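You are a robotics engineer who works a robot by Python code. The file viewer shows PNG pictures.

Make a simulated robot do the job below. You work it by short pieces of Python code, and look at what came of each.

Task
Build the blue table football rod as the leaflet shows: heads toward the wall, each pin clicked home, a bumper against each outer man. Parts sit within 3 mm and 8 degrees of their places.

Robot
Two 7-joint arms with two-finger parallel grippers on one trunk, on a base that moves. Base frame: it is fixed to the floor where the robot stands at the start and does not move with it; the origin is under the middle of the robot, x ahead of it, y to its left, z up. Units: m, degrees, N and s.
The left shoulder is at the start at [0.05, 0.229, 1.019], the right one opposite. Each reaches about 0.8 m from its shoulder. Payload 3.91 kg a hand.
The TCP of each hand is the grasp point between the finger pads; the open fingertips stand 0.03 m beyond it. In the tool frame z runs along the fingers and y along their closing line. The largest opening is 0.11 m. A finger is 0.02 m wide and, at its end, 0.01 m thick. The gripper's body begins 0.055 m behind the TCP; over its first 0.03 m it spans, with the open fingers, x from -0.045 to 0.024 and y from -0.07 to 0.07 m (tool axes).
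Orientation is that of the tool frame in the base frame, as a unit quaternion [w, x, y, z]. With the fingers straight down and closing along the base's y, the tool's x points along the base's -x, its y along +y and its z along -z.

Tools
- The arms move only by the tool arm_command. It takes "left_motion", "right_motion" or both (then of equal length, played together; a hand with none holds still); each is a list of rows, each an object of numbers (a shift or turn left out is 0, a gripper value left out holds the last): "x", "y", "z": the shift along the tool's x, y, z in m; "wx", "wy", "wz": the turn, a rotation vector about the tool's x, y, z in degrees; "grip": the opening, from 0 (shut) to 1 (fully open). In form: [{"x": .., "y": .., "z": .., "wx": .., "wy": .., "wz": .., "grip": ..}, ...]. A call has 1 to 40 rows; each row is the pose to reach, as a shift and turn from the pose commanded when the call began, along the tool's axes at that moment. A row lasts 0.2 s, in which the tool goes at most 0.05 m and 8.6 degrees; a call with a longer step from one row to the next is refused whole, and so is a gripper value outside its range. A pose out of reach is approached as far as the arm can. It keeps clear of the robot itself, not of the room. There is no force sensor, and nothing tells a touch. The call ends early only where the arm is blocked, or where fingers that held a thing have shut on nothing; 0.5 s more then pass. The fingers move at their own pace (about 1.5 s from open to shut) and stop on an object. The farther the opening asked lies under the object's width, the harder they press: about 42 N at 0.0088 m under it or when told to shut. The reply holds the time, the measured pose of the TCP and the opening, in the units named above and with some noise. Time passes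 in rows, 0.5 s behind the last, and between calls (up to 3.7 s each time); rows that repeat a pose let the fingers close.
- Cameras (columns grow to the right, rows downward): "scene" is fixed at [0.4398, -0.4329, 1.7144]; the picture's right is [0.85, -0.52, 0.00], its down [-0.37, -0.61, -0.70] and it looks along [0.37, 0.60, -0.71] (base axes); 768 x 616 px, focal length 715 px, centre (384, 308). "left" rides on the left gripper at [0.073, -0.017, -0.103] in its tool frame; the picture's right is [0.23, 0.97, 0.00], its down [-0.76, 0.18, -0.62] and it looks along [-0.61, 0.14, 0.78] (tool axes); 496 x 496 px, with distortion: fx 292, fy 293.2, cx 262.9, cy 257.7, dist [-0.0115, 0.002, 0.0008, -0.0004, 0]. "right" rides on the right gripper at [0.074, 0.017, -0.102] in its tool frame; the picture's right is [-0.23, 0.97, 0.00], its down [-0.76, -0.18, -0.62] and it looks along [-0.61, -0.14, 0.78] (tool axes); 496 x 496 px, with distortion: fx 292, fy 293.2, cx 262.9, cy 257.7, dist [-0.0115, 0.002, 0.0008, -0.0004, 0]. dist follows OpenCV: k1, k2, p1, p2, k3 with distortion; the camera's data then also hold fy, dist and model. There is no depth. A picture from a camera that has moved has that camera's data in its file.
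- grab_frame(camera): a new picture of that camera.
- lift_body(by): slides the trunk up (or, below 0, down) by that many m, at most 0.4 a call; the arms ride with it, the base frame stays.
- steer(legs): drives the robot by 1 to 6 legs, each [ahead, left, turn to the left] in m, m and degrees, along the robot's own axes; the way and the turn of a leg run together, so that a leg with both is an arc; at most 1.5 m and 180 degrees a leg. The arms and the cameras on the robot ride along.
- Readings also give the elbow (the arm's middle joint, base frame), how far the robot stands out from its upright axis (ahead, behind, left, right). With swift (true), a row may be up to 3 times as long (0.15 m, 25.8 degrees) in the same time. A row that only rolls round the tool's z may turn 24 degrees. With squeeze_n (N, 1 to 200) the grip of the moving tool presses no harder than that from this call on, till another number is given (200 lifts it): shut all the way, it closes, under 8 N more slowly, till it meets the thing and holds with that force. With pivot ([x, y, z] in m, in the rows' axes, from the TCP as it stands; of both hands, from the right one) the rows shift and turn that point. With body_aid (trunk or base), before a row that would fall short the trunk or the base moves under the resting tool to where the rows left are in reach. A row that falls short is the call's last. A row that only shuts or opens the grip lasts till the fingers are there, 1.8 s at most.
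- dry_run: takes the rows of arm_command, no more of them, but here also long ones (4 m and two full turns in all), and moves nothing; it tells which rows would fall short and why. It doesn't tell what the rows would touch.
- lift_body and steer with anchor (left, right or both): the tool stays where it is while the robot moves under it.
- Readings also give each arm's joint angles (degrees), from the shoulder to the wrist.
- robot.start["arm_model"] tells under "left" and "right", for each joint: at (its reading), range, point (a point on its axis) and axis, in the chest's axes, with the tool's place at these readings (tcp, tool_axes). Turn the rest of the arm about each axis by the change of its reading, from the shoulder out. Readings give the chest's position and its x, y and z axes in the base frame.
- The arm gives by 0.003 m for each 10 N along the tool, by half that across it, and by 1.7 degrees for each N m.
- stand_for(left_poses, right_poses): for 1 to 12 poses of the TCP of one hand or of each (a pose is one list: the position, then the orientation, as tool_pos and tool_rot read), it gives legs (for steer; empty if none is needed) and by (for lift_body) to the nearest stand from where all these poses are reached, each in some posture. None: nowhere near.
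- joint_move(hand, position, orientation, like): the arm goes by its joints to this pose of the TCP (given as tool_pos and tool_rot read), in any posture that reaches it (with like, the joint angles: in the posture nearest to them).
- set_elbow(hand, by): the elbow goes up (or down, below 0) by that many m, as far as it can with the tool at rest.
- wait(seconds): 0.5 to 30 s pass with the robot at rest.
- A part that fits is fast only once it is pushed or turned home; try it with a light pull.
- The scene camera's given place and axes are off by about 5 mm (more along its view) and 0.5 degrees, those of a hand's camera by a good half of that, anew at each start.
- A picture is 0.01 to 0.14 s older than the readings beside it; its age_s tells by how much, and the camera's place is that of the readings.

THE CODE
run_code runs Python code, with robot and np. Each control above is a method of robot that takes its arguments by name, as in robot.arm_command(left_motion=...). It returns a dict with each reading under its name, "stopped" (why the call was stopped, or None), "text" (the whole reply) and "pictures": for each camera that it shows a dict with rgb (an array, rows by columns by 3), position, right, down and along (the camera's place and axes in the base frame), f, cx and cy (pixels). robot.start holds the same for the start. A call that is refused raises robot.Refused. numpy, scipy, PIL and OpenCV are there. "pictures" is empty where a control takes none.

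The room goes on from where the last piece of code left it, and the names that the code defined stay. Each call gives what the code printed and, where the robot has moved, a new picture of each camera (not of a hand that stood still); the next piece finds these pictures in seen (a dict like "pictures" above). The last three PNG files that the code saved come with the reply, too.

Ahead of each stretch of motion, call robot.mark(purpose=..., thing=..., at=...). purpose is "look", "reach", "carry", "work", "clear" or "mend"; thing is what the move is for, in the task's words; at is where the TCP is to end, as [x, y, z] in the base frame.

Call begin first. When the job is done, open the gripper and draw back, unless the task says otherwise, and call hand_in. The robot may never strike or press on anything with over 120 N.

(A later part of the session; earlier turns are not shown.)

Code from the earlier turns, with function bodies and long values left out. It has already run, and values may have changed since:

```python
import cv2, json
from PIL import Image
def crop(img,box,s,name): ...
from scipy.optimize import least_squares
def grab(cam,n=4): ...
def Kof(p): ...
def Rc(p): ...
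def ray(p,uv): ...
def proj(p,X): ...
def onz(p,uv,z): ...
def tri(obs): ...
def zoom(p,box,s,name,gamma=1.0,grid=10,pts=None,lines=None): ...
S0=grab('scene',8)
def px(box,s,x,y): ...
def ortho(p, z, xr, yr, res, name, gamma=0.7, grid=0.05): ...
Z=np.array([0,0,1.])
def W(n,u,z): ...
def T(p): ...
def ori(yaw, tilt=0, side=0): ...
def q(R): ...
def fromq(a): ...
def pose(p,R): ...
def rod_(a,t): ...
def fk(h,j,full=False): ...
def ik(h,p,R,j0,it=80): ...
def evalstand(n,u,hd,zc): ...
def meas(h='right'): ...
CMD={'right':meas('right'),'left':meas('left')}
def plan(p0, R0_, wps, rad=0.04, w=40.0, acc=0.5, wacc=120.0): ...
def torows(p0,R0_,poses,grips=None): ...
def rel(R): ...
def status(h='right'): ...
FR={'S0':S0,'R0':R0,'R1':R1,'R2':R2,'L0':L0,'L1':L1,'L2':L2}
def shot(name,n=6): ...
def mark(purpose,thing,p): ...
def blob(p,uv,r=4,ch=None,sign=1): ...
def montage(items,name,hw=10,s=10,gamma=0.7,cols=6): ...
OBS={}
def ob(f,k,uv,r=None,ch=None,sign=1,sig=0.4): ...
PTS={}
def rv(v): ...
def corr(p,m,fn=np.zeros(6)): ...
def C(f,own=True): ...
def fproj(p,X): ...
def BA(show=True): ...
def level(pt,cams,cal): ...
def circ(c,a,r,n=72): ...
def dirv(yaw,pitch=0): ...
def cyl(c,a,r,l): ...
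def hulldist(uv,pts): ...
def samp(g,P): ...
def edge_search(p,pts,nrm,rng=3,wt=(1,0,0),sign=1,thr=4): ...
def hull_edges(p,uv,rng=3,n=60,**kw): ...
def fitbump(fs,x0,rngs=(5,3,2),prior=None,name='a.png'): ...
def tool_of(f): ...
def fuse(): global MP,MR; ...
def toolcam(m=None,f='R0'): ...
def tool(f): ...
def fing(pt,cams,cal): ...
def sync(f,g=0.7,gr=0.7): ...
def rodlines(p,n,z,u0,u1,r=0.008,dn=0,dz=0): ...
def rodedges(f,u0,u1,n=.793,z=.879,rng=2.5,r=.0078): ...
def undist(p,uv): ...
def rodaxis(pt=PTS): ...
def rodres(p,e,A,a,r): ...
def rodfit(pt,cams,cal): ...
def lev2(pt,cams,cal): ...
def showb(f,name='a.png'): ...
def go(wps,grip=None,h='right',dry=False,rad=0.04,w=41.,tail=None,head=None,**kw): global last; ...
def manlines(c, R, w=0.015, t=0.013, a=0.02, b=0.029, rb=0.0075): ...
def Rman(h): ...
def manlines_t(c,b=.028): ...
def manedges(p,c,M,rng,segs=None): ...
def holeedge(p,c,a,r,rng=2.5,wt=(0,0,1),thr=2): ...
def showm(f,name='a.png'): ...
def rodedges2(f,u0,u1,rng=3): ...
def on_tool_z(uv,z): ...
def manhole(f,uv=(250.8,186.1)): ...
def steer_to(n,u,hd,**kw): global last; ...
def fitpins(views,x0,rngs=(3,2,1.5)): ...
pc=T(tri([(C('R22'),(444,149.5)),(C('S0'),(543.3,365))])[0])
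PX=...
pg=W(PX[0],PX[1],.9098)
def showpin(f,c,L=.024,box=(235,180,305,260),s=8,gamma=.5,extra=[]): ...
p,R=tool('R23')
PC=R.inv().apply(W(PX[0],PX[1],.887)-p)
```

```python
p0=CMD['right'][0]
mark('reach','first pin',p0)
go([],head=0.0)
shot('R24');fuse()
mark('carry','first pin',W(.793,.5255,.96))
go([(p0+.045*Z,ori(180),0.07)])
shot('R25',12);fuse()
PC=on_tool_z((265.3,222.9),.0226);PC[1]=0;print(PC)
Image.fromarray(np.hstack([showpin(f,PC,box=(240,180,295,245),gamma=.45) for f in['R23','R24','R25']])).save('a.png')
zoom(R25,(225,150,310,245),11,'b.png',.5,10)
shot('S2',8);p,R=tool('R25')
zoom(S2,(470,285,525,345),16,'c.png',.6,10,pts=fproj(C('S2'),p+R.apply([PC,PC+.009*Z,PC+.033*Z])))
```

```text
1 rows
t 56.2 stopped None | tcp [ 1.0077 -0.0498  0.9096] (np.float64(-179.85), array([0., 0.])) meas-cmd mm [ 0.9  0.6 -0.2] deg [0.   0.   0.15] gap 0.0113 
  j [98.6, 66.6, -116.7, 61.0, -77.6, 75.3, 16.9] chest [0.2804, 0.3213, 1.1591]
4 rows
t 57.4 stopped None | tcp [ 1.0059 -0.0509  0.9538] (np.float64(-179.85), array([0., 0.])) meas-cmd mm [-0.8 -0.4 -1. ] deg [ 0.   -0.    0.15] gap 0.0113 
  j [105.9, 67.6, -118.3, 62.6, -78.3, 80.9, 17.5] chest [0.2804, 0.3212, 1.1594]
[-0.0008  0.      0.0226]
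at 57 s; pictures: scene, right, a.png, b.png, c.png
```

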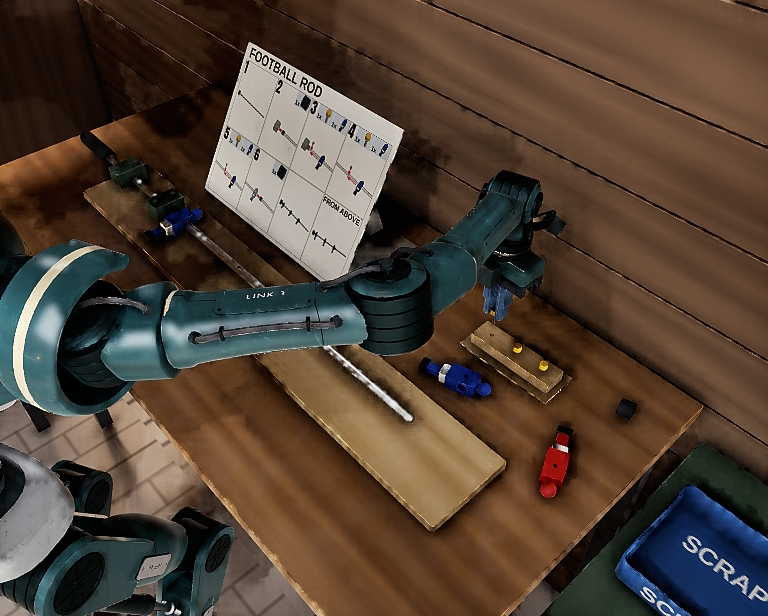

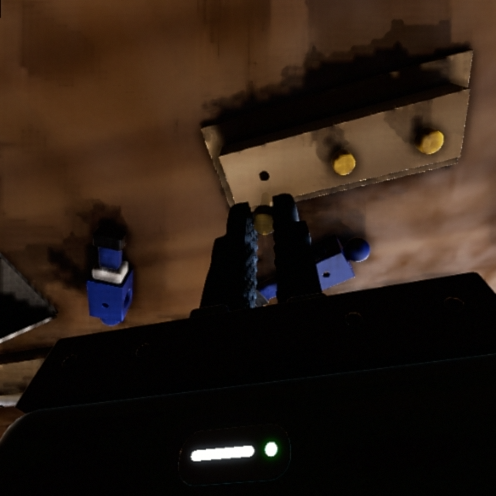

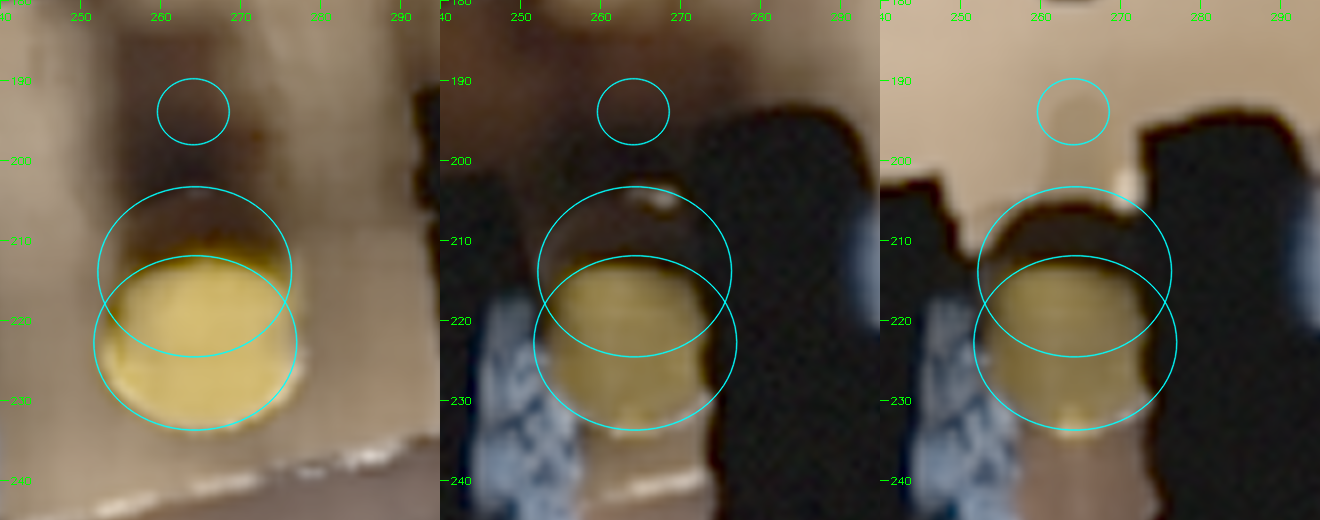

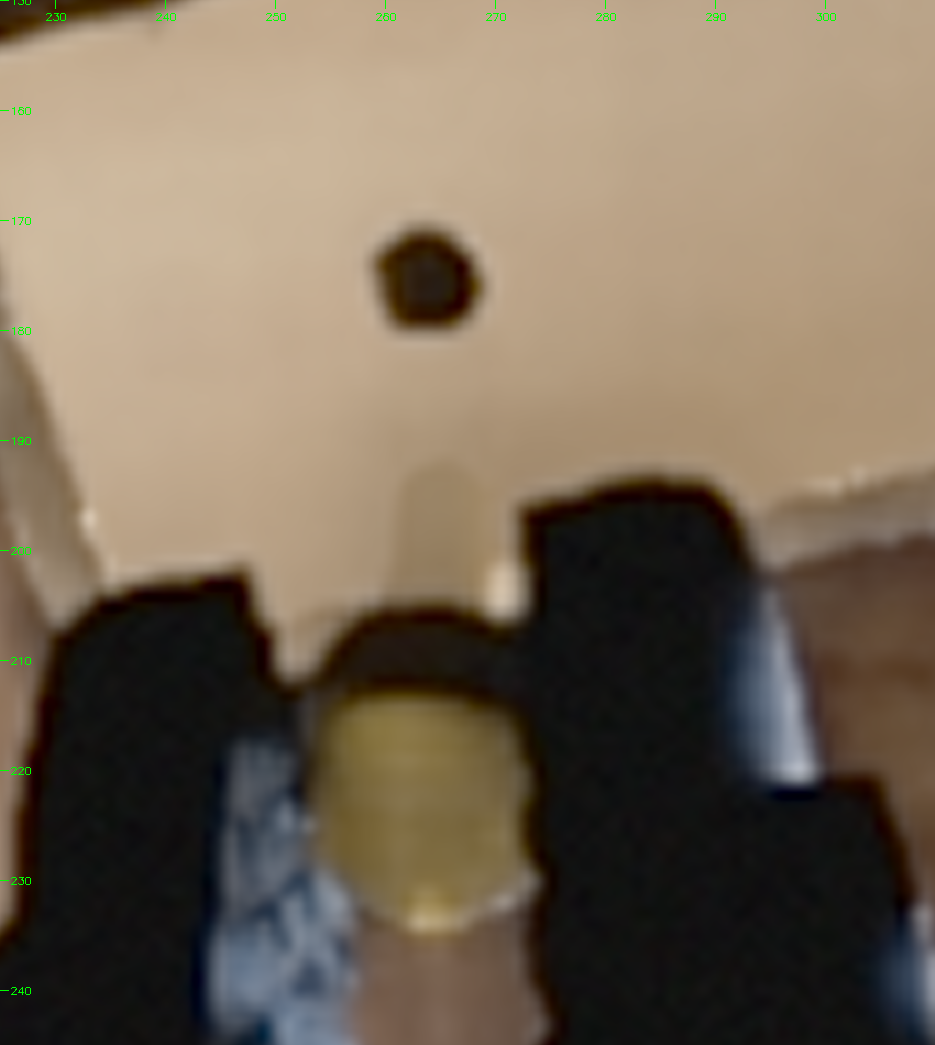

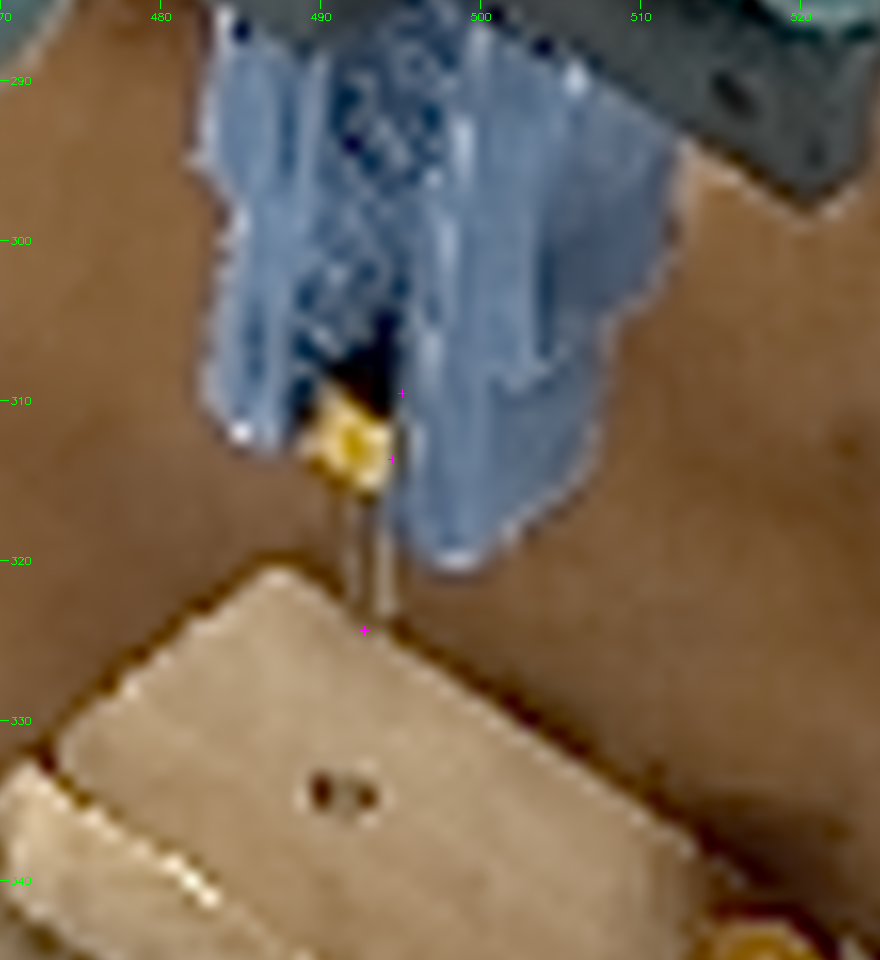

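```python
print(ob('R25','mB',(326,275),7,2),ob('R25','mC',(105,305),7,2),T(onz(C('R25'),(263.7,175.6),.873)))
ob('R25','kfl',(219.5,154),sig=1)
PT=on_tool_z((265,195.3),.054);print(PT)
R180=ori(180)
pt=W(.7928,.5254,.8985)-R180.apply(PT)
mark('carry','first pin',pt)
go([(W(.82,.10,.985),R180,0.22,0.1),(pt+.028*Z,R180,0.22,.02),(pt,R180,0.05)])
shot('R26',12);fuse();print(T(tool('R26')[0]),rel(tool('R26')[1]))
zoom(R26,(225,150,310,245),11,'b.png',.45,10,pts=fproj(toolcam(),np.array([PT,PT+.0048*Z])))
print(fproj(C('R26'),np.array([PTS['s1n'],PTS['s1f'],PTS['m1']])))
```

```text
(np.float64(325.93), np.float64(274.4)) (np.float64(105.11), np.float64(304.75)) [ 1.0063 -0.0514  0.873 ]
[-0.001   0.0005  0.054 ]
20 rows
t 61.8 stopped None | tcp [0.7949 0.525  0.9514] (np.float64(-179.85), array([0., 0.])) meas-cmd mm [ 1.1 -0.9 -1.1] deg [0.   0.   0.15] gap 0.0113 
  j [97.0, -2.2, -106.5, 59.1, -75.2, 79.4, 83.8] chest [0.2805, 0.3213, 1.1599]
[0.7948 0.5257 0.9511] (np.float64(-179.86), array([-0.04,  0.03]))
[[184.3076 247.147 ]
 [158.2053 194.6628]
 [264.8109 193.4999]]
at 62 s; pictures: scene, right, b.png
```

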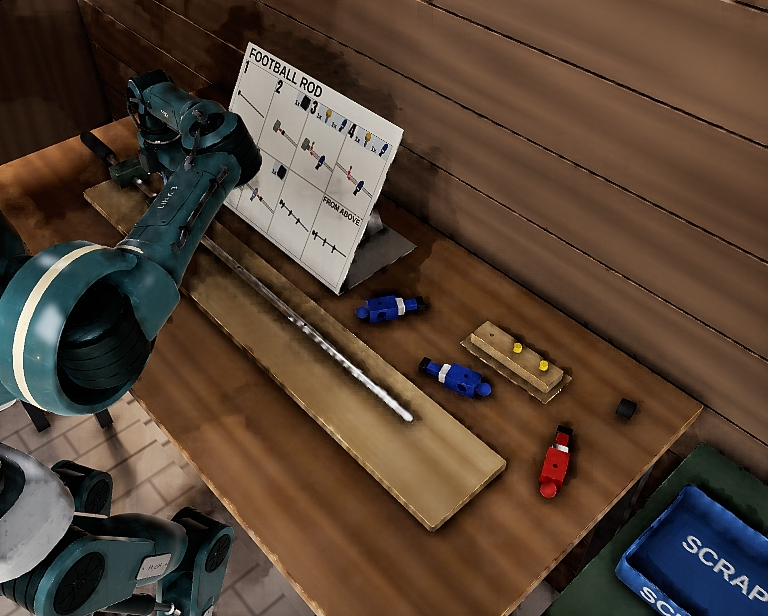

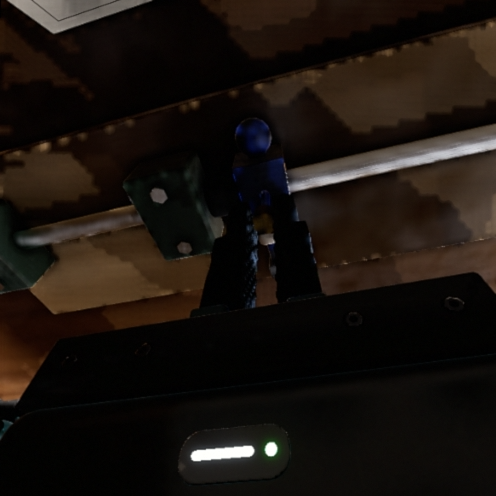

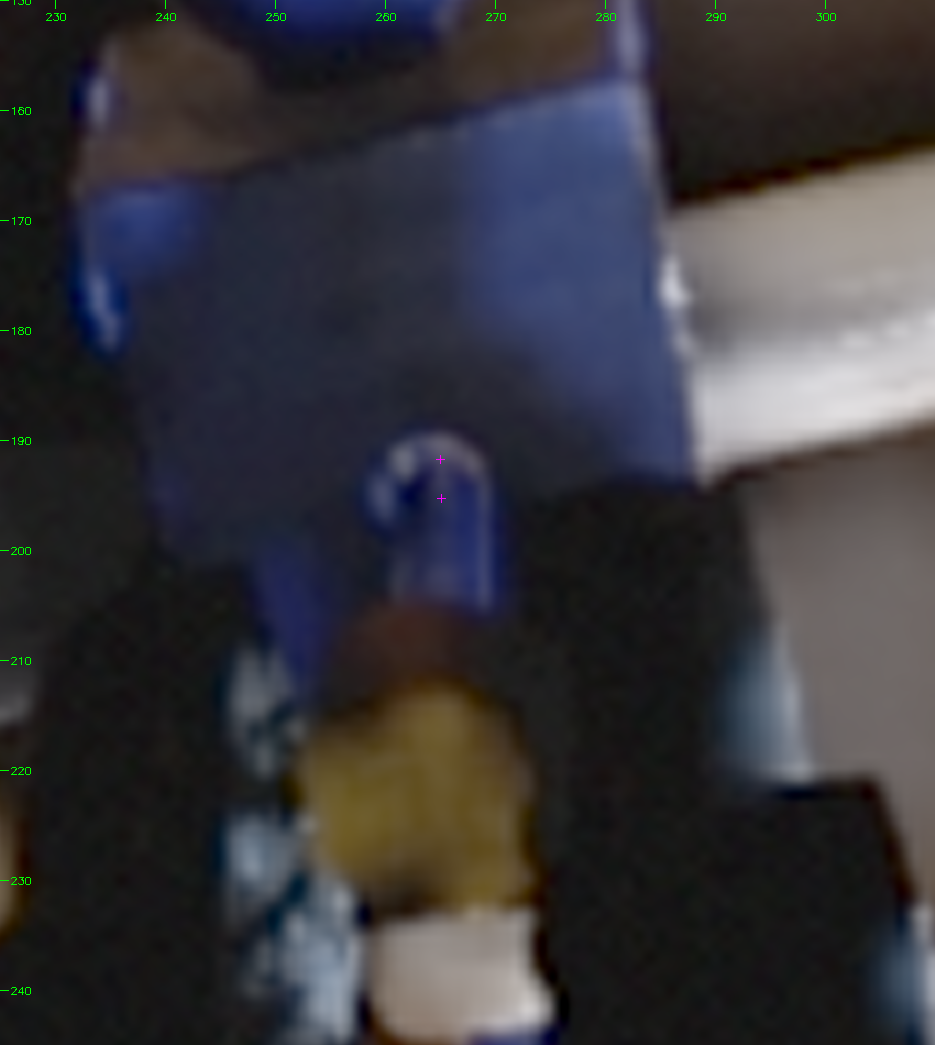

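```python
def pinerr(f,uv,ztop=.8937):
    p,R=tool(f);tip=p+R.apply(PT);h=onz(C(f),uv,ztop);print('tip',T(tip),'hole',T(h),'need mm',np.round(T(h-tip)*1e3,2));return h-tip
e=pinerr('R26',(264,194.3))
def screws(f):
    return [blob(FR[f],fproj(C(f),PTS[k])[0],13,0,-1) for k in['s1n','s1f']]
def byscrews(f):
    s=screws(f);d=np.mean([PTS[k]-onz(C(f),uv,PTS[k][2]) for k,uv in zip(['s1n','s1f'],s)],0);p,R=tool(f);print(f,'tip by screws',T(p+R.apply(PT)+d),np.array(s).ravel())
byscrews('R26')
pt=CMD['right'][0]+W(T(e)[0],T(e)[1]-.0002,-.002)
mark('work','first pin',pt)
go([(pt,R180,0.01)])
shot('R27',12);fuse();byscrews('R27')
zoom(R27,(225,150,310,245),11,'b.png',.45,10,pts=fproj(toolcam(),np.array([PT])))
```

```text
tip [0.7938 0.5253 0.8971] hole [0.7929 0.5261 0.8937] need mm [-0.89  0.86 -3.44]
R26 tip by screws [0.7941 0.5251 0.8971] [184.15 247.57 158.32 195.32]
2 rows
t 62.4 stopped None | tcp [0.7941 0.5268 0.9495] (np.float64(-179.85), array([0., 0.])) meas-cmd mm [ 1.2  0.2 -1. ] deg [0.   0.   0.15] gap 0.0113 
  j [96.8, -2.4, -106.6, 59.2, -75.3, 79.2, 84.1] chest [0.2804, 0.3213, 1.1599]
R27 tip by screws [0.7926 0.526  0.8956] [183.92 246.75 157.74 193.63]
at 62 s; pictures: scene, b.png
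```

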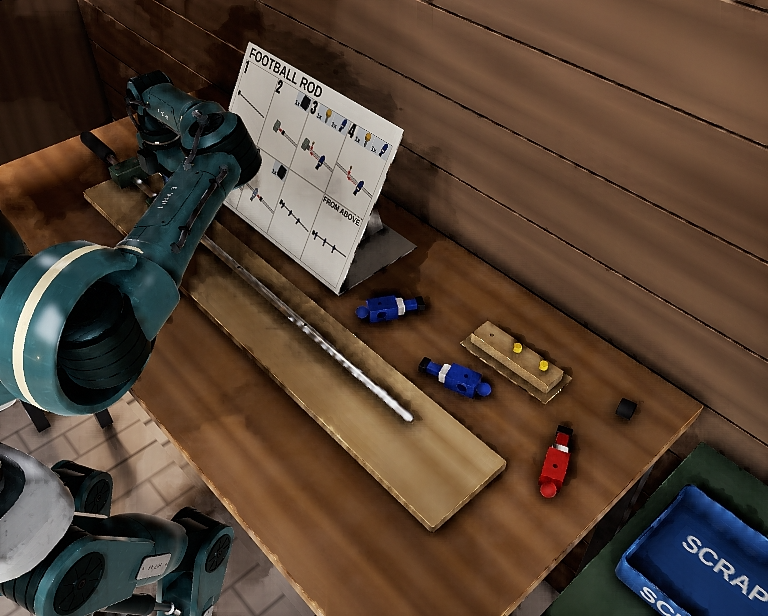

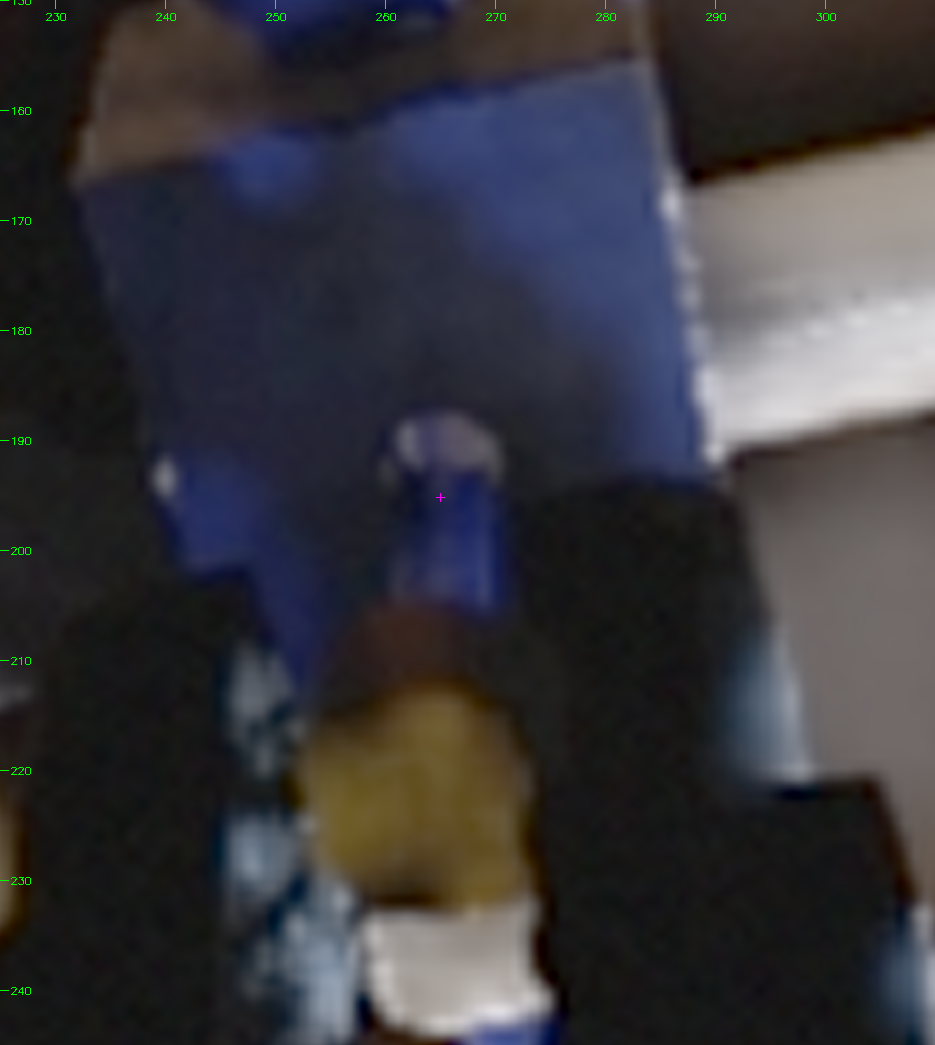

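```python
p0=CMD['right'][0]
pt=p0+W(.0003,-.0005,-.015)
mark('work','first pin',pt)
go([(p0+W(.0003,-.0002,-.002),R180,0.015,0),(pt,R180,0.02)])
shot('R28',12);fuse();byscrews('R28')
zoom(R28,(225,150,310,245),11,'b.png',.45,10,pts=fproj(toolcam(),np.array([PT,PC])))
```

```text
5 rows
t 63.9 stopped None | tcp [0.793  0.5261 0.9347] (np.float64(-179.96), array([ 0.11, -0.01])) meas-cmd mm [-0.2  0.  -0.8] deg [-0.01 -0.11  0.04] gap 0.0113 
  j [95.5, -2.4, -107.4, 59.2, -76.1, 77.9, 84.2] chest [0.2802, 0.3211, 1.1599]
R28 tip by screws [0.7923 0.5251 0.8816] [177.72 260.71 148.23 205.51]
at 64 s; pictures: scene, right, b.png
```

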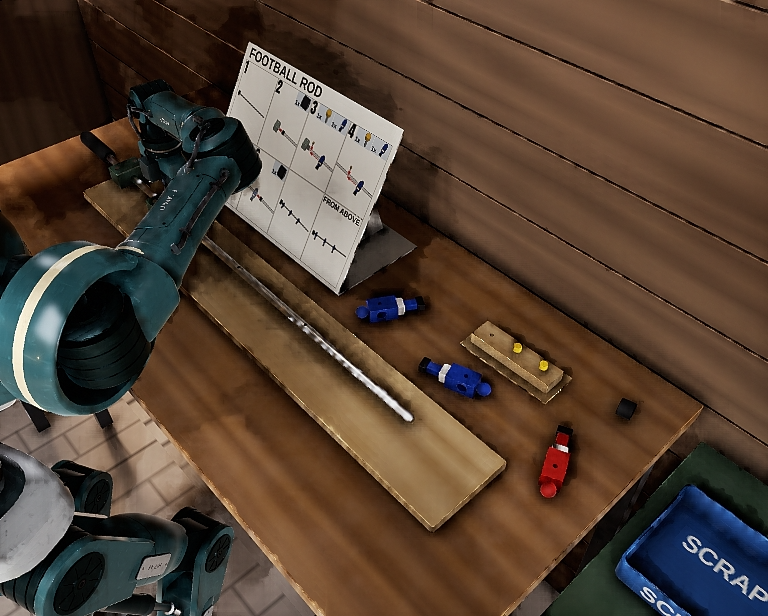

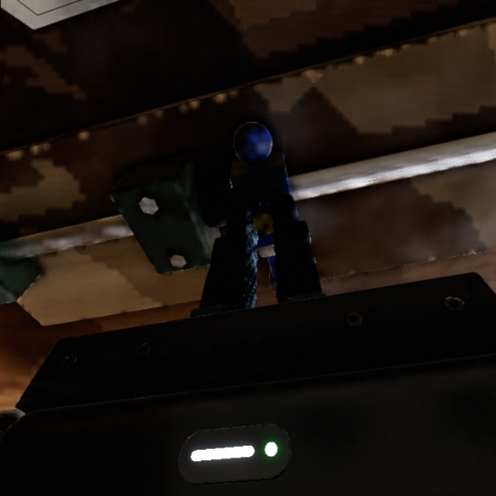

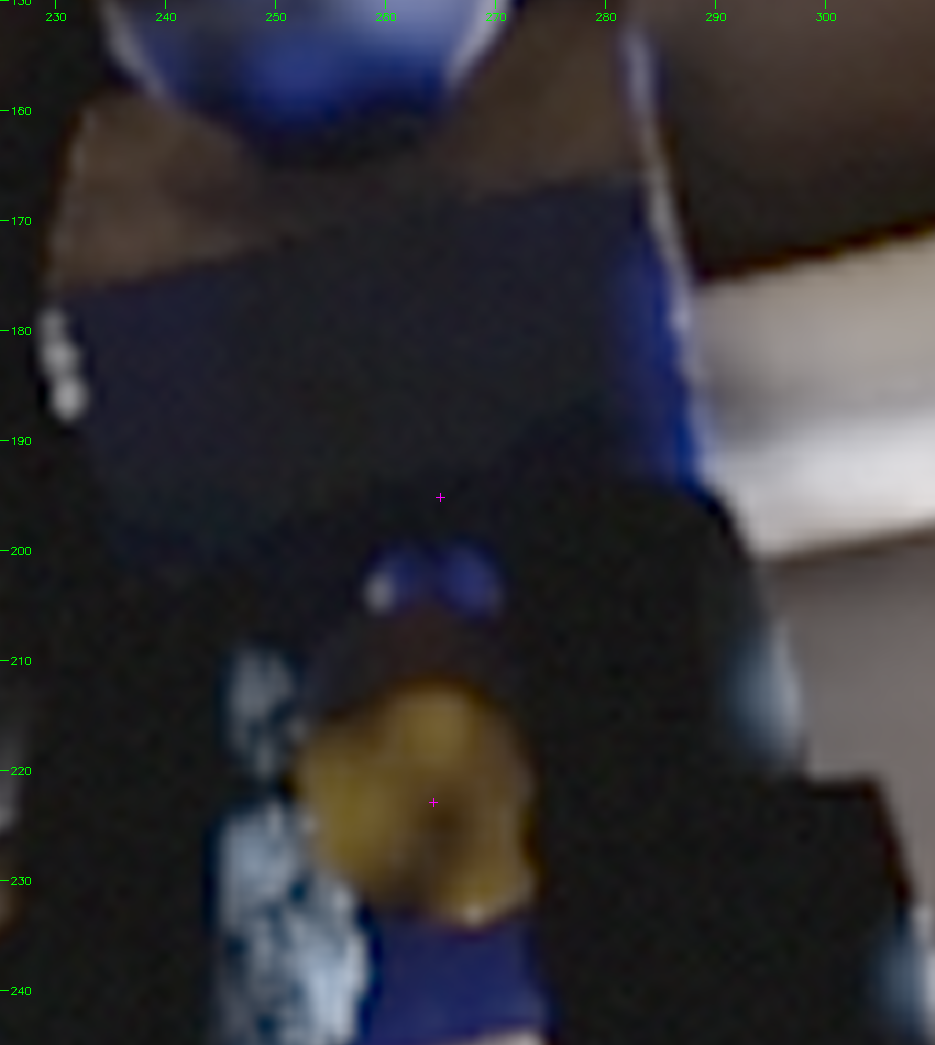

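```python
p0=CMD['right'][0]
pt=p0+W(.0002,0,0);pt[2]=.9175
mark('work','first pin',pt)
go([(pt,R180,0.02)])
shot('R29',12);fuse();byscrews('R29');print(T(tool('R29')[0]))
Image.fromarray(np.hstack([zoom(FR[f],(225,150,295,245),9,None,.4,10,pts=fproj(toolcam(),np.array([PT,PC]))) for f in['R28','R29']])).save('b.png')
```

```text
5 rows
t 65.0 stopped None | tcp [0.7921 0.5274 0.9251] (np.float64(-179.96), array([ 0.11, -0.01])) meas-cmd mm [-1.3  1.3  7.6] deg [-0.01 -0.11  0.04] gap 0.0113 
  j [94.3, -2.7, -107.8, 58.5, -76.7, 77.0, 84.0] chest [0.279, 0.3212, 1.1595]
R29 tip by screws [0.7921 0.5249 0.8713] [172.83 271.53 141.46 215.63]
[0.7926 0.5263 0.9253]
at 65 s; pictures: scene, right, b.png
```

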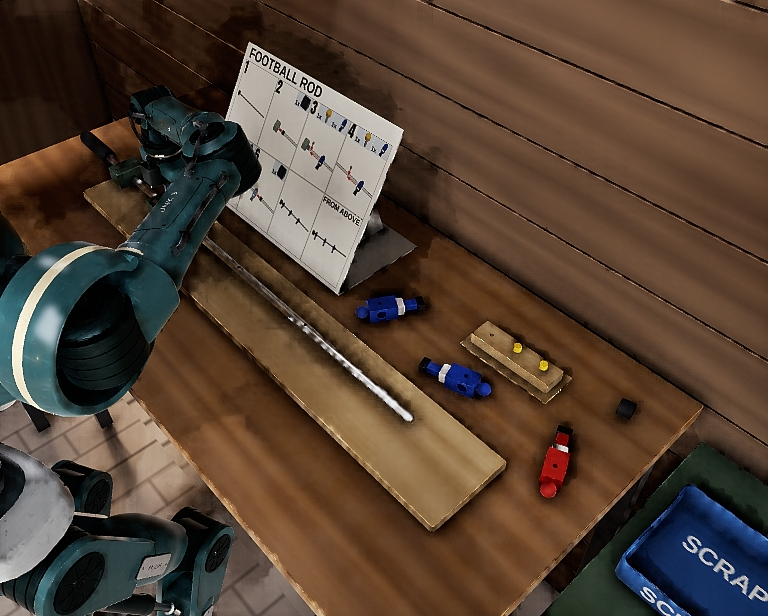

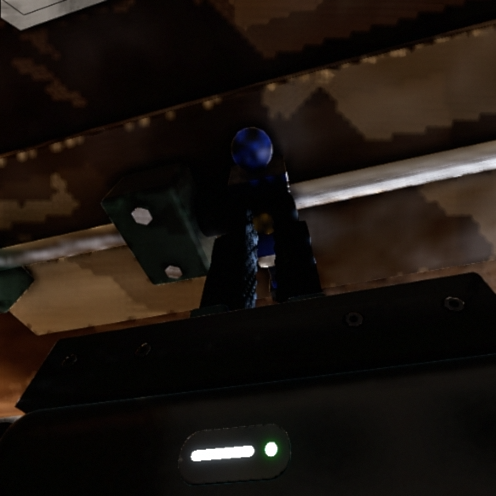

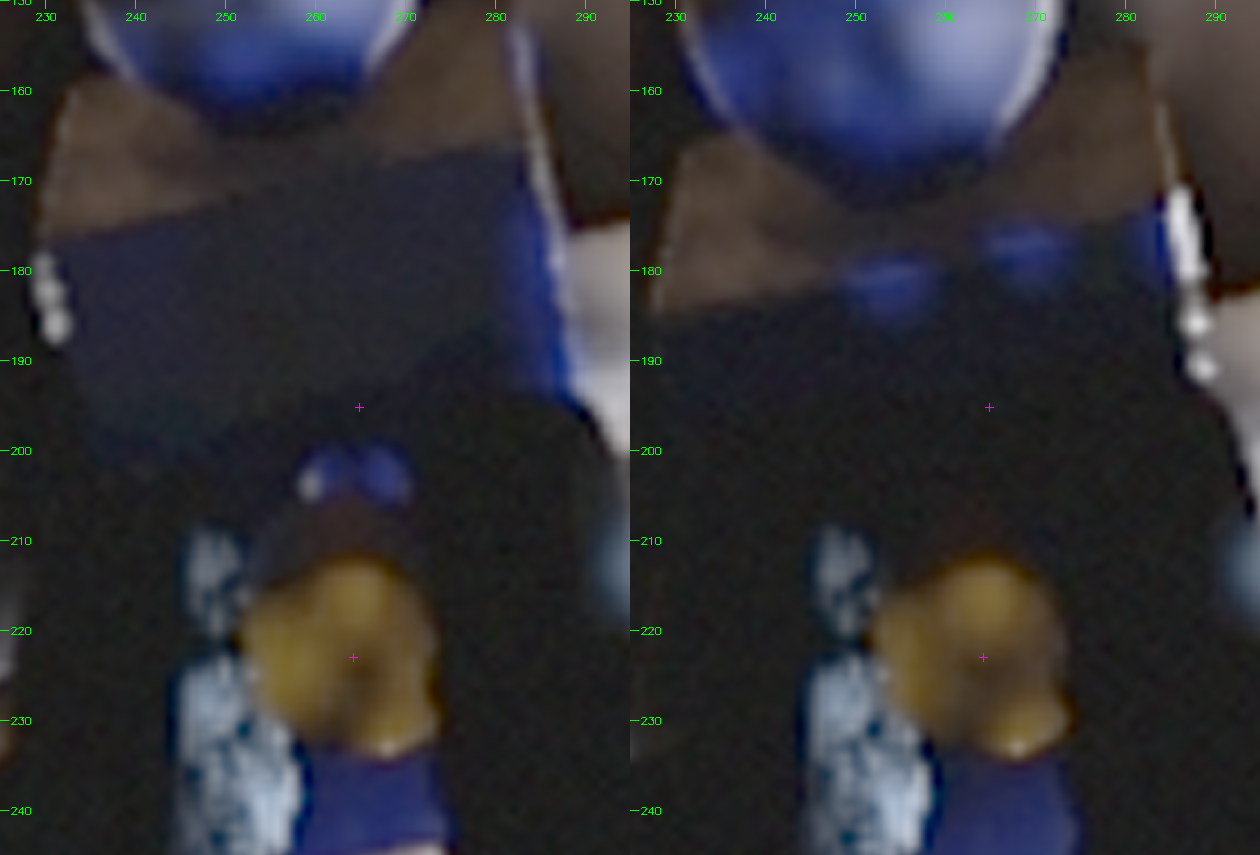

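```python
pt=CMD['right'][0].copy();pt[2]=.9288
mark('work','first pin',pt)
go([(pt,R180,0.025)])
shot('R30',12);fuse();byscrews('R30');print(T(tool('R30')[0]))
Image.fromarray(np.hstack([zoom(FR[f],(225,150,295,245),9,None,.4,10,pts=fproj(toolcam(),np.array([PT,PC]))) for f in['R29','R30']])).save('b.png')
```

```text
3 rows
t 65.9 stopped None | tcp [0.7922 0.5273 0.9251] (np.float64(-179.96), array([-0.01, -0.11])) meas-cmd mm [-1.2  1.3 -3.7] deg [-0.11  0.01  0.04] gap 0.0113 
  j [94.5, -2.5, -107.8, 59.1, -76.6, 77.1, 84.3] chest [0.28, 0.3224, 1.1585]
R30 tip by screws [0.7917 0.5253 0.8706] [172.79 271.55 141.42 215.72]
[0.7925 0.5266 0.9246]
at 66 s; pictures: scene, b.png
```

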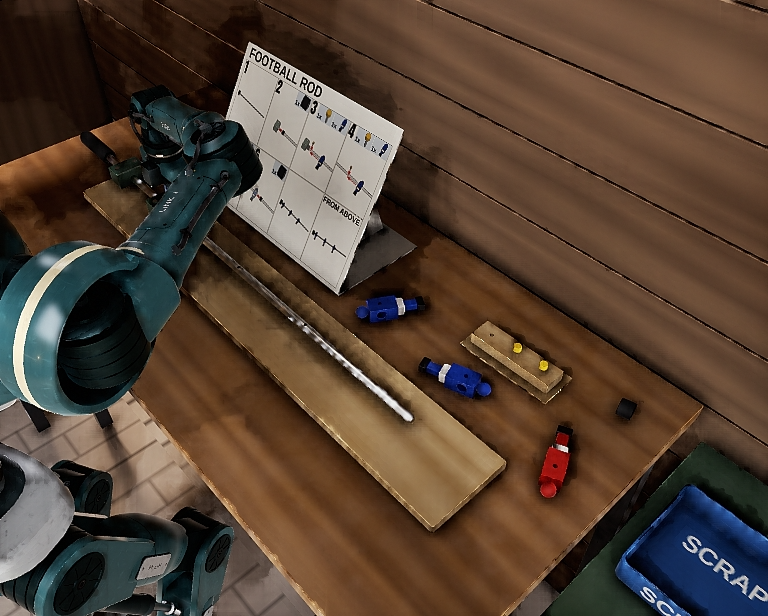

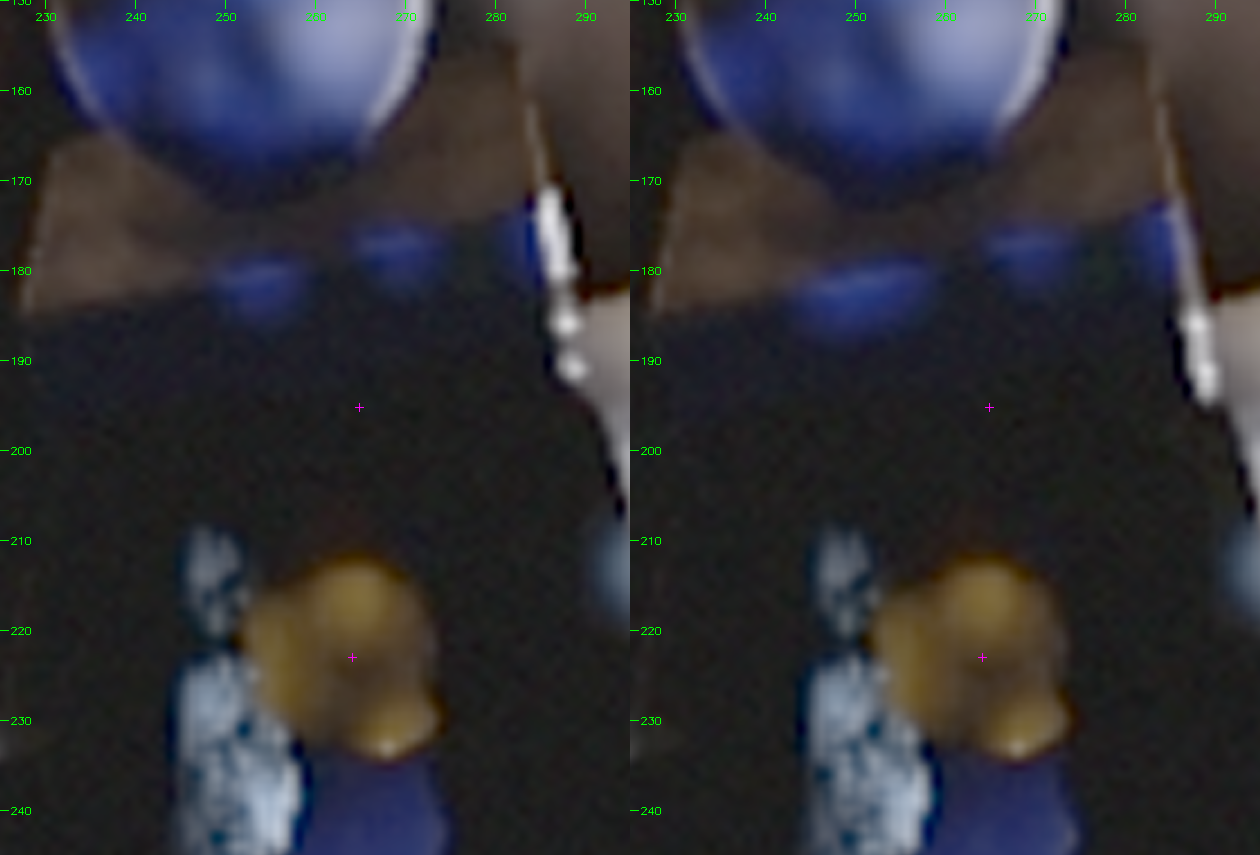

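```python
ob('S0','hdB',(483.4,389.2));ob('R25','hdB',(356.5,249.5),sig=1.5);ob('R22','hdB',(363,259.5),sig=1.5)
hb=onz(C('S0'),(483.4,389.2),.8635);mb=onz(C('S0'),OBS['S0','mB'][0],.8765);d=T(hb-mb);print(np.degrees(np.arctan2(d[1],d[0])))
d=T(onz(C('R6'),(457.5,142),.8765)-onz(C('R6'),(440.3,51.7),.8765));hB=np.degrees(np.arctan2(d[1],d[0]));print(hB)
mark('clear','first pin',CMD['right'][0])
go([],head=0.25)
shot('R31',8);fuse();byscrews('R31')
gB=PTS['mB']-0.026*dirv(hB);gB[2]=0.8845
p0=CMD['right'][0]
mark('reach','second blue man',gB)
go([(p0+W(0,-.005,.035),R180,0.15),(W(.83,.12,.965),ori(130),0.22,0.1),(gB+.036*Z,ori(hB+180),0.2)],rad=0.02,grip=lambda p:0.43 if p[2]>.945 else None)
shot('R32');fuse();print(T(tool('R32')[0]),rel(tool('R32')[1]))
zoom(R31,(215,150,305,255),9,'b.png',.45,10)
zoom(R32,(170,60,350,290),5,'a.png',0.6,10,lines=[fproj(C('R32'),l) for l in manlines(PTS['mB']-.013*Z,Rman(hB),b=.028)])
```

```text
-73.009587083577
-71.84771122320176
1 rows
t 66.6 stopped None | tcp [0.7936 0.5263 0.9284] (np.float64(-179.96), array([-0.01, -0.11])) meas-cmd mm [ 0.2  0.2 -0.4] deg [-0.11  0.01  0.04] gap 0.027 
  j [94.8, -2.5, -107.6, 59.0, -76.5, 77.4, 84.2] chest [0.2797, 0.3221, 1.1588]
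R31 tip by screws [0.7921 0.5254 0.8746] [175.28 267.99 144.13 212.09]
17 rows
t 70.3 stopped None | tcp [ 0.9063 -0.0586  0.9199] (np.float64(108.39), array([0.16, 0.01])) meas-cmd mm [ 2.4 -0.7 -0.6] deg [ 0.01 -0.16  0.23] gap 0.0473 
  j [109.3, 87.5, -118.9, 93.0, -89.7, 80.2, 101.9] chest [0.2796, 0.322, 1.1583]
[ 0.9053 -0.0588  0.9197] (np.float64(108.39), array([0.08, 0.04]))
at 70 s; pictures: scene, right, b.png, a.png
```

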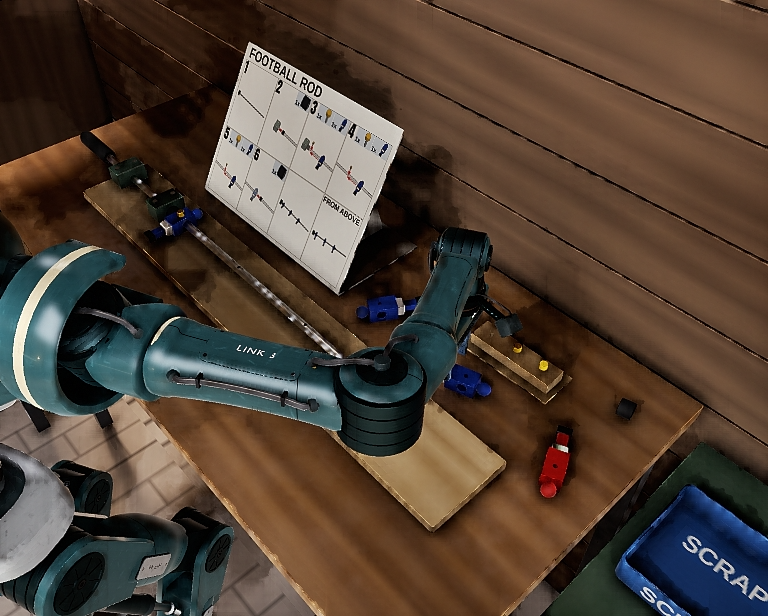

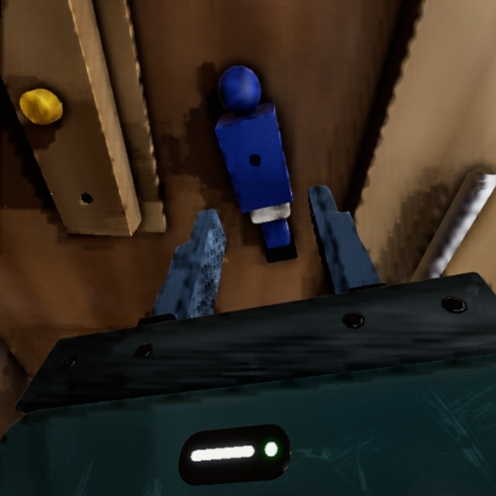

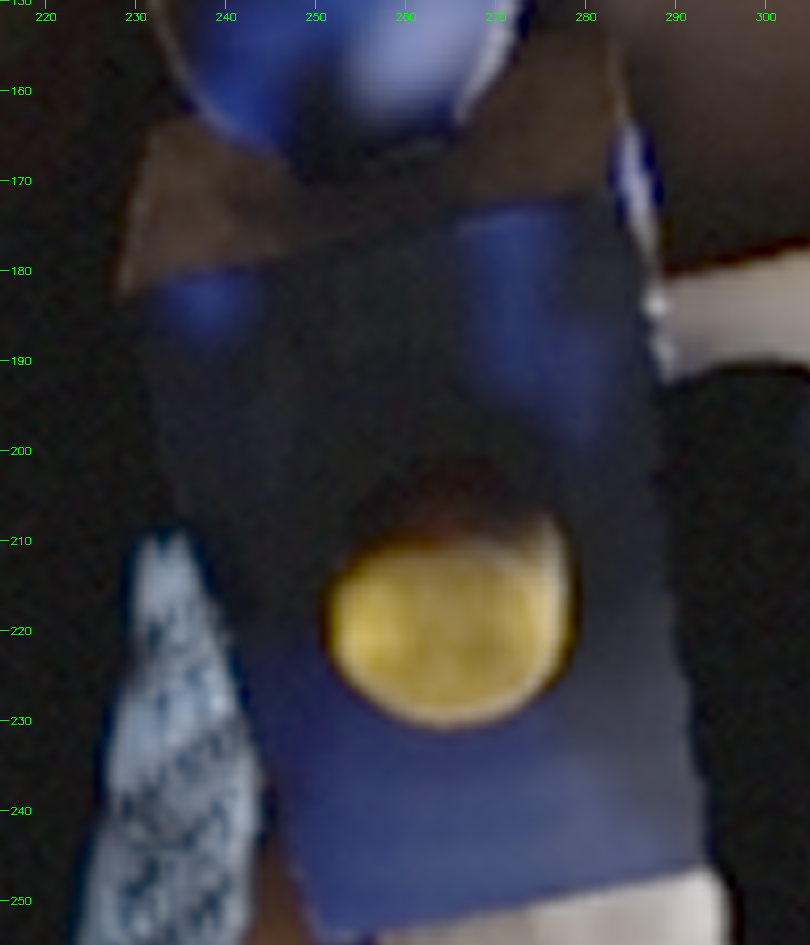

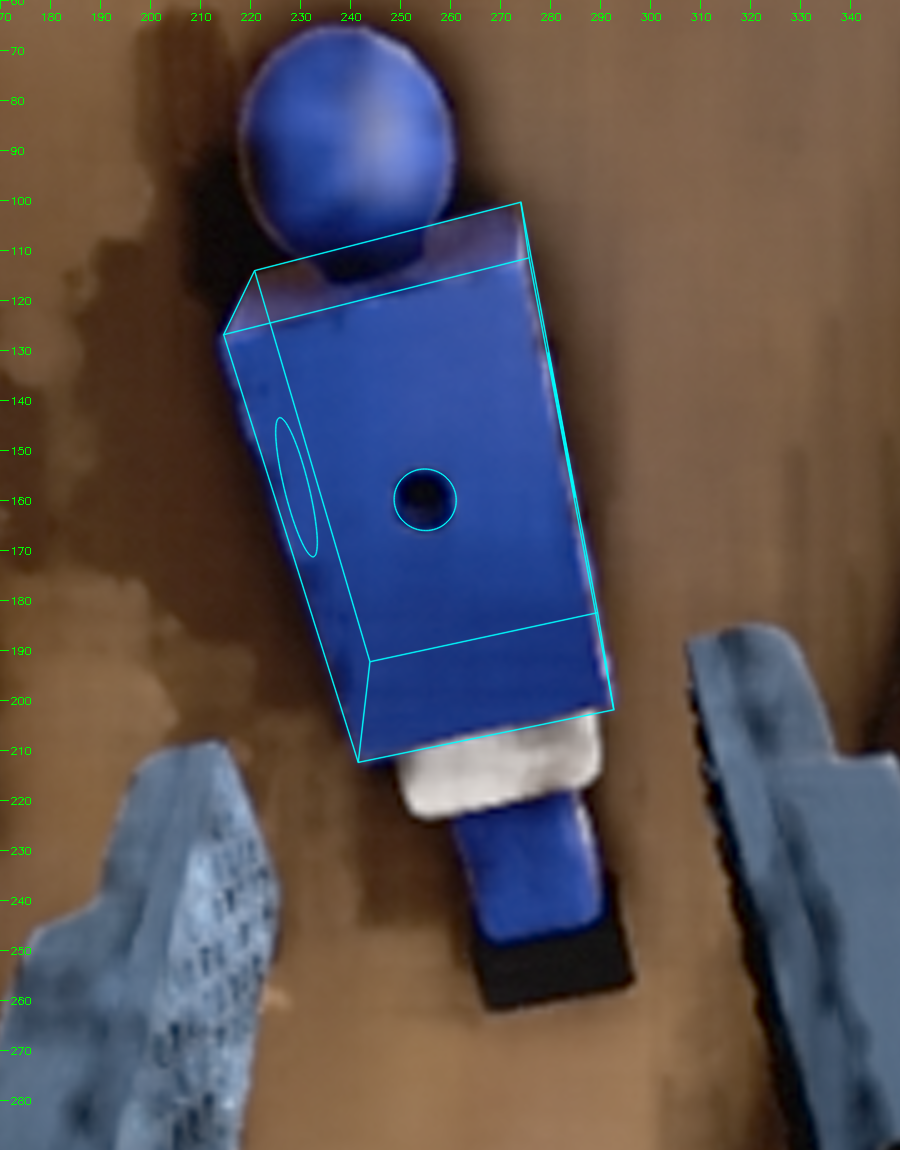

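```python
sync('R32',0.5,0.3)
gB[2]=.8850
mark('reach','second blue man',gB)
go([(gB,ori(hB+180),0.08)],tail=0.0)
shot('R33');fuse();print(T(tool('R33')[0]),rel(tool('R33')[1]))
p,R=tool('R33');MC=R.inv().apply(PTS['mB']-.013*Z-p);print(MC);MC[1]=0.0003
Image.fromarray(np.hstack([zoom(FR[f],(190,60,320,300),5,None,0.6,10,lines=[fproj(toolcam(),l) for l in manlines_t(MC)]) for f in['R33','R13']])).save('a.png')
```

```text
sync mm [ 1.4 -0.9 -0.8] deg [ 0.04 -0.08  0.24]
4 rows
t 71.9 stopped None | tcp [ 0.9037 -0.059   0.8841] (np.float64(107.82), array([0.16, 0.01])) meas-cmd mm [-0.2 -1.1 -0.9] deg [ 0.01 -0.16 -0.33] gap 0.0292 
  j [104.6, 86.1, -121.0, 91.9, -89.7, 73.5, 102.7] chest [0.2796, 0.3221, 1.1583]
[ 0.9033 -0.0588  0.8843] (np.float64(107.85), array([ 0.11, -0.  ]))
[ 0.0253 -0.0009  0.0209]
at 72 s; pictures: scene, right, a.png
```

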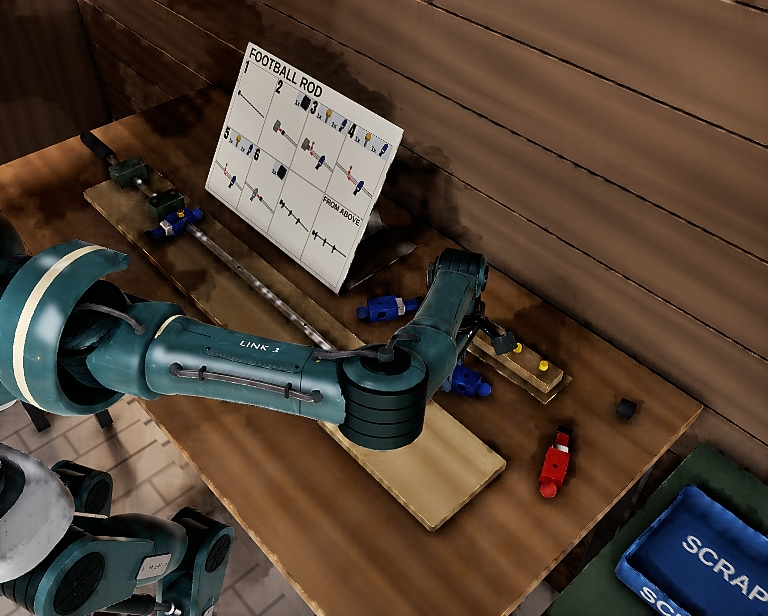

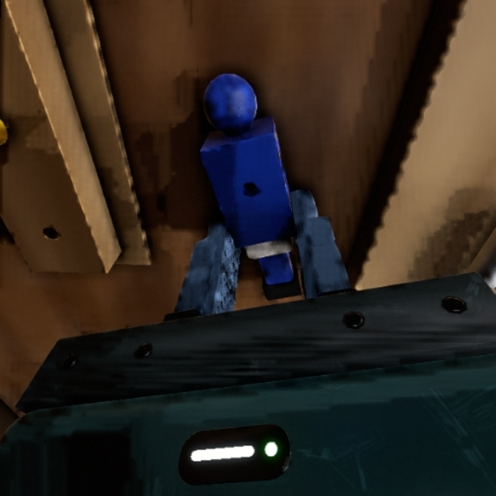

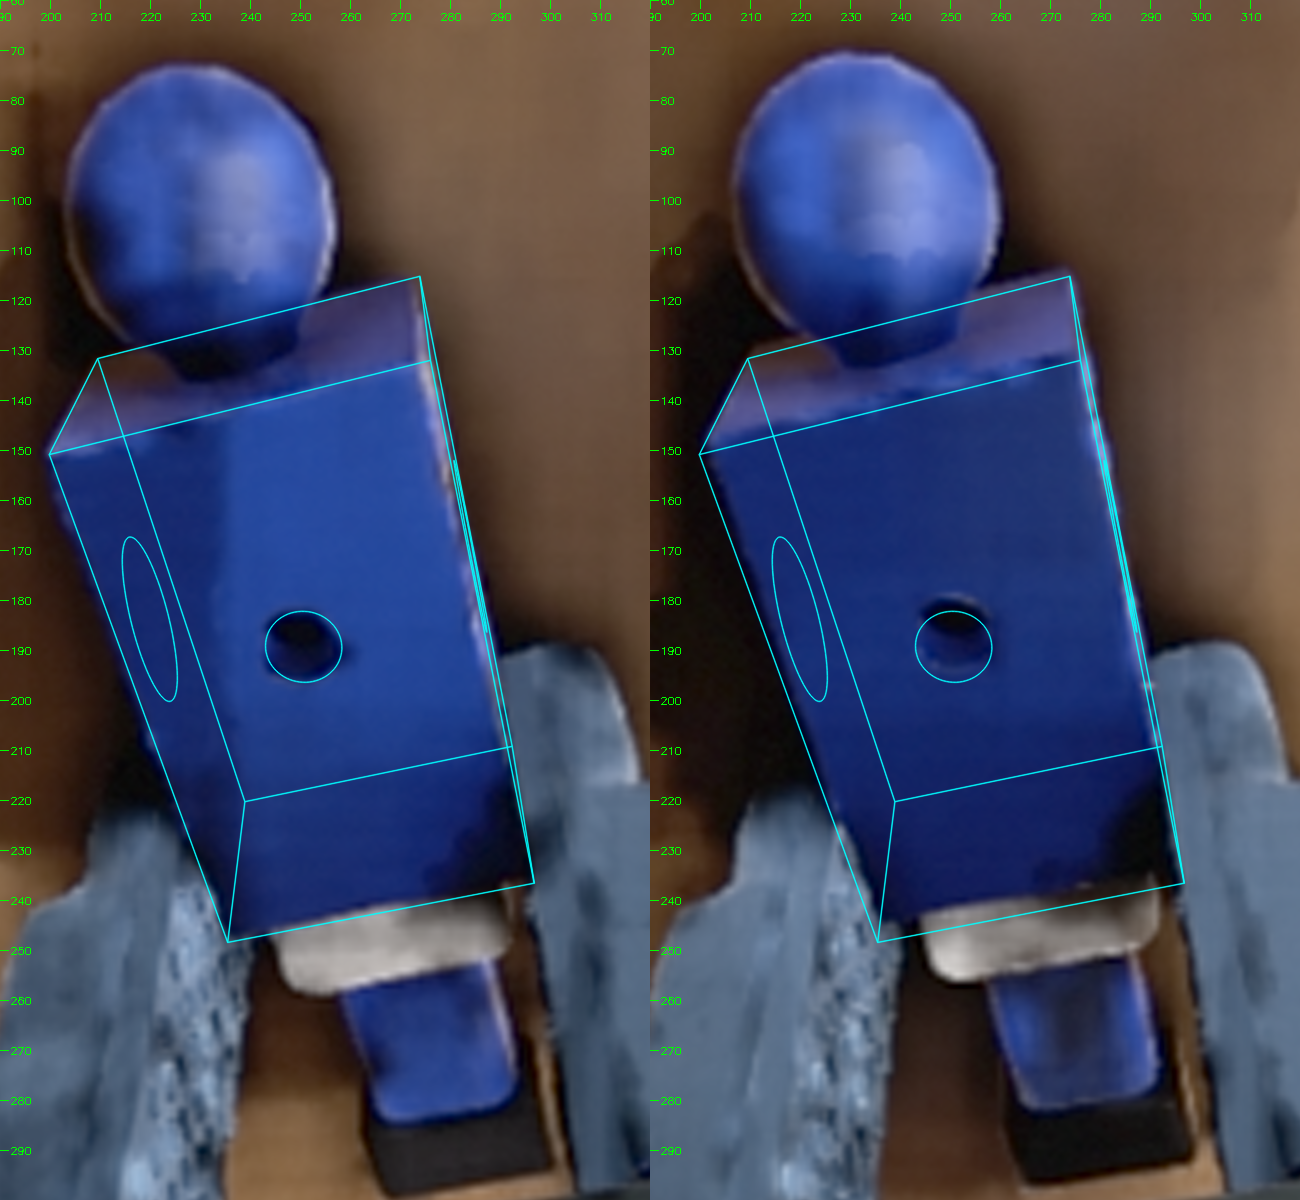

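```python
RN,RZ=PTS['_rod'][:2];print(RN,RZ)
pt=W(RN-MC[0],-.116,RZ+MC[2]+.0003)
mark('carry','second blue man',pt)
p0=CMD['right'][0]
go([(p0+W(-.005,-.003,.05),ori(112),0.15),(pt+W(.003,-.002,.032),ori(178),0.2),(pt,ori(180),0.06)],rad=0.025)
shot('R34');fuse();print(T(tool('R34')[0]),rel(tool('R34')[1]))
MC[1]=0
zoom(R34,(40,50,330,300),4.4,'a.png',0.6,10,lines=[fproj(toolcam(),l) for l in manlines_t(MC)]+[fproj(toolcam(),circ(MC+[0,-d,0],np.array([0,1.,0]),.0068)) for d in(.03,.06,.09)])
```

```text
0.7930126003315141 0.8814296873825848
14 rows
t 75.1 stopped None | tcp [ 0.7676 -0.1167  0.9028] (np.float64(179.92), array([-0.24, -0.09])) meas-cmd mm [-0.1 -0.7  0.2] deg [-0.09  0.24 -0.08] gap 0.0292 
  j [109.8, 118.1, -114.8, 117.0, -101.4, 88.0, 26.3] chest [0.2797, 0.3222, 1.16]
[ 0.7668 -0.1163  0.9033] (np.float64(179.92), array([-0.21, -0.05]))
at 75 s; pictures: scene, right, a.png
```

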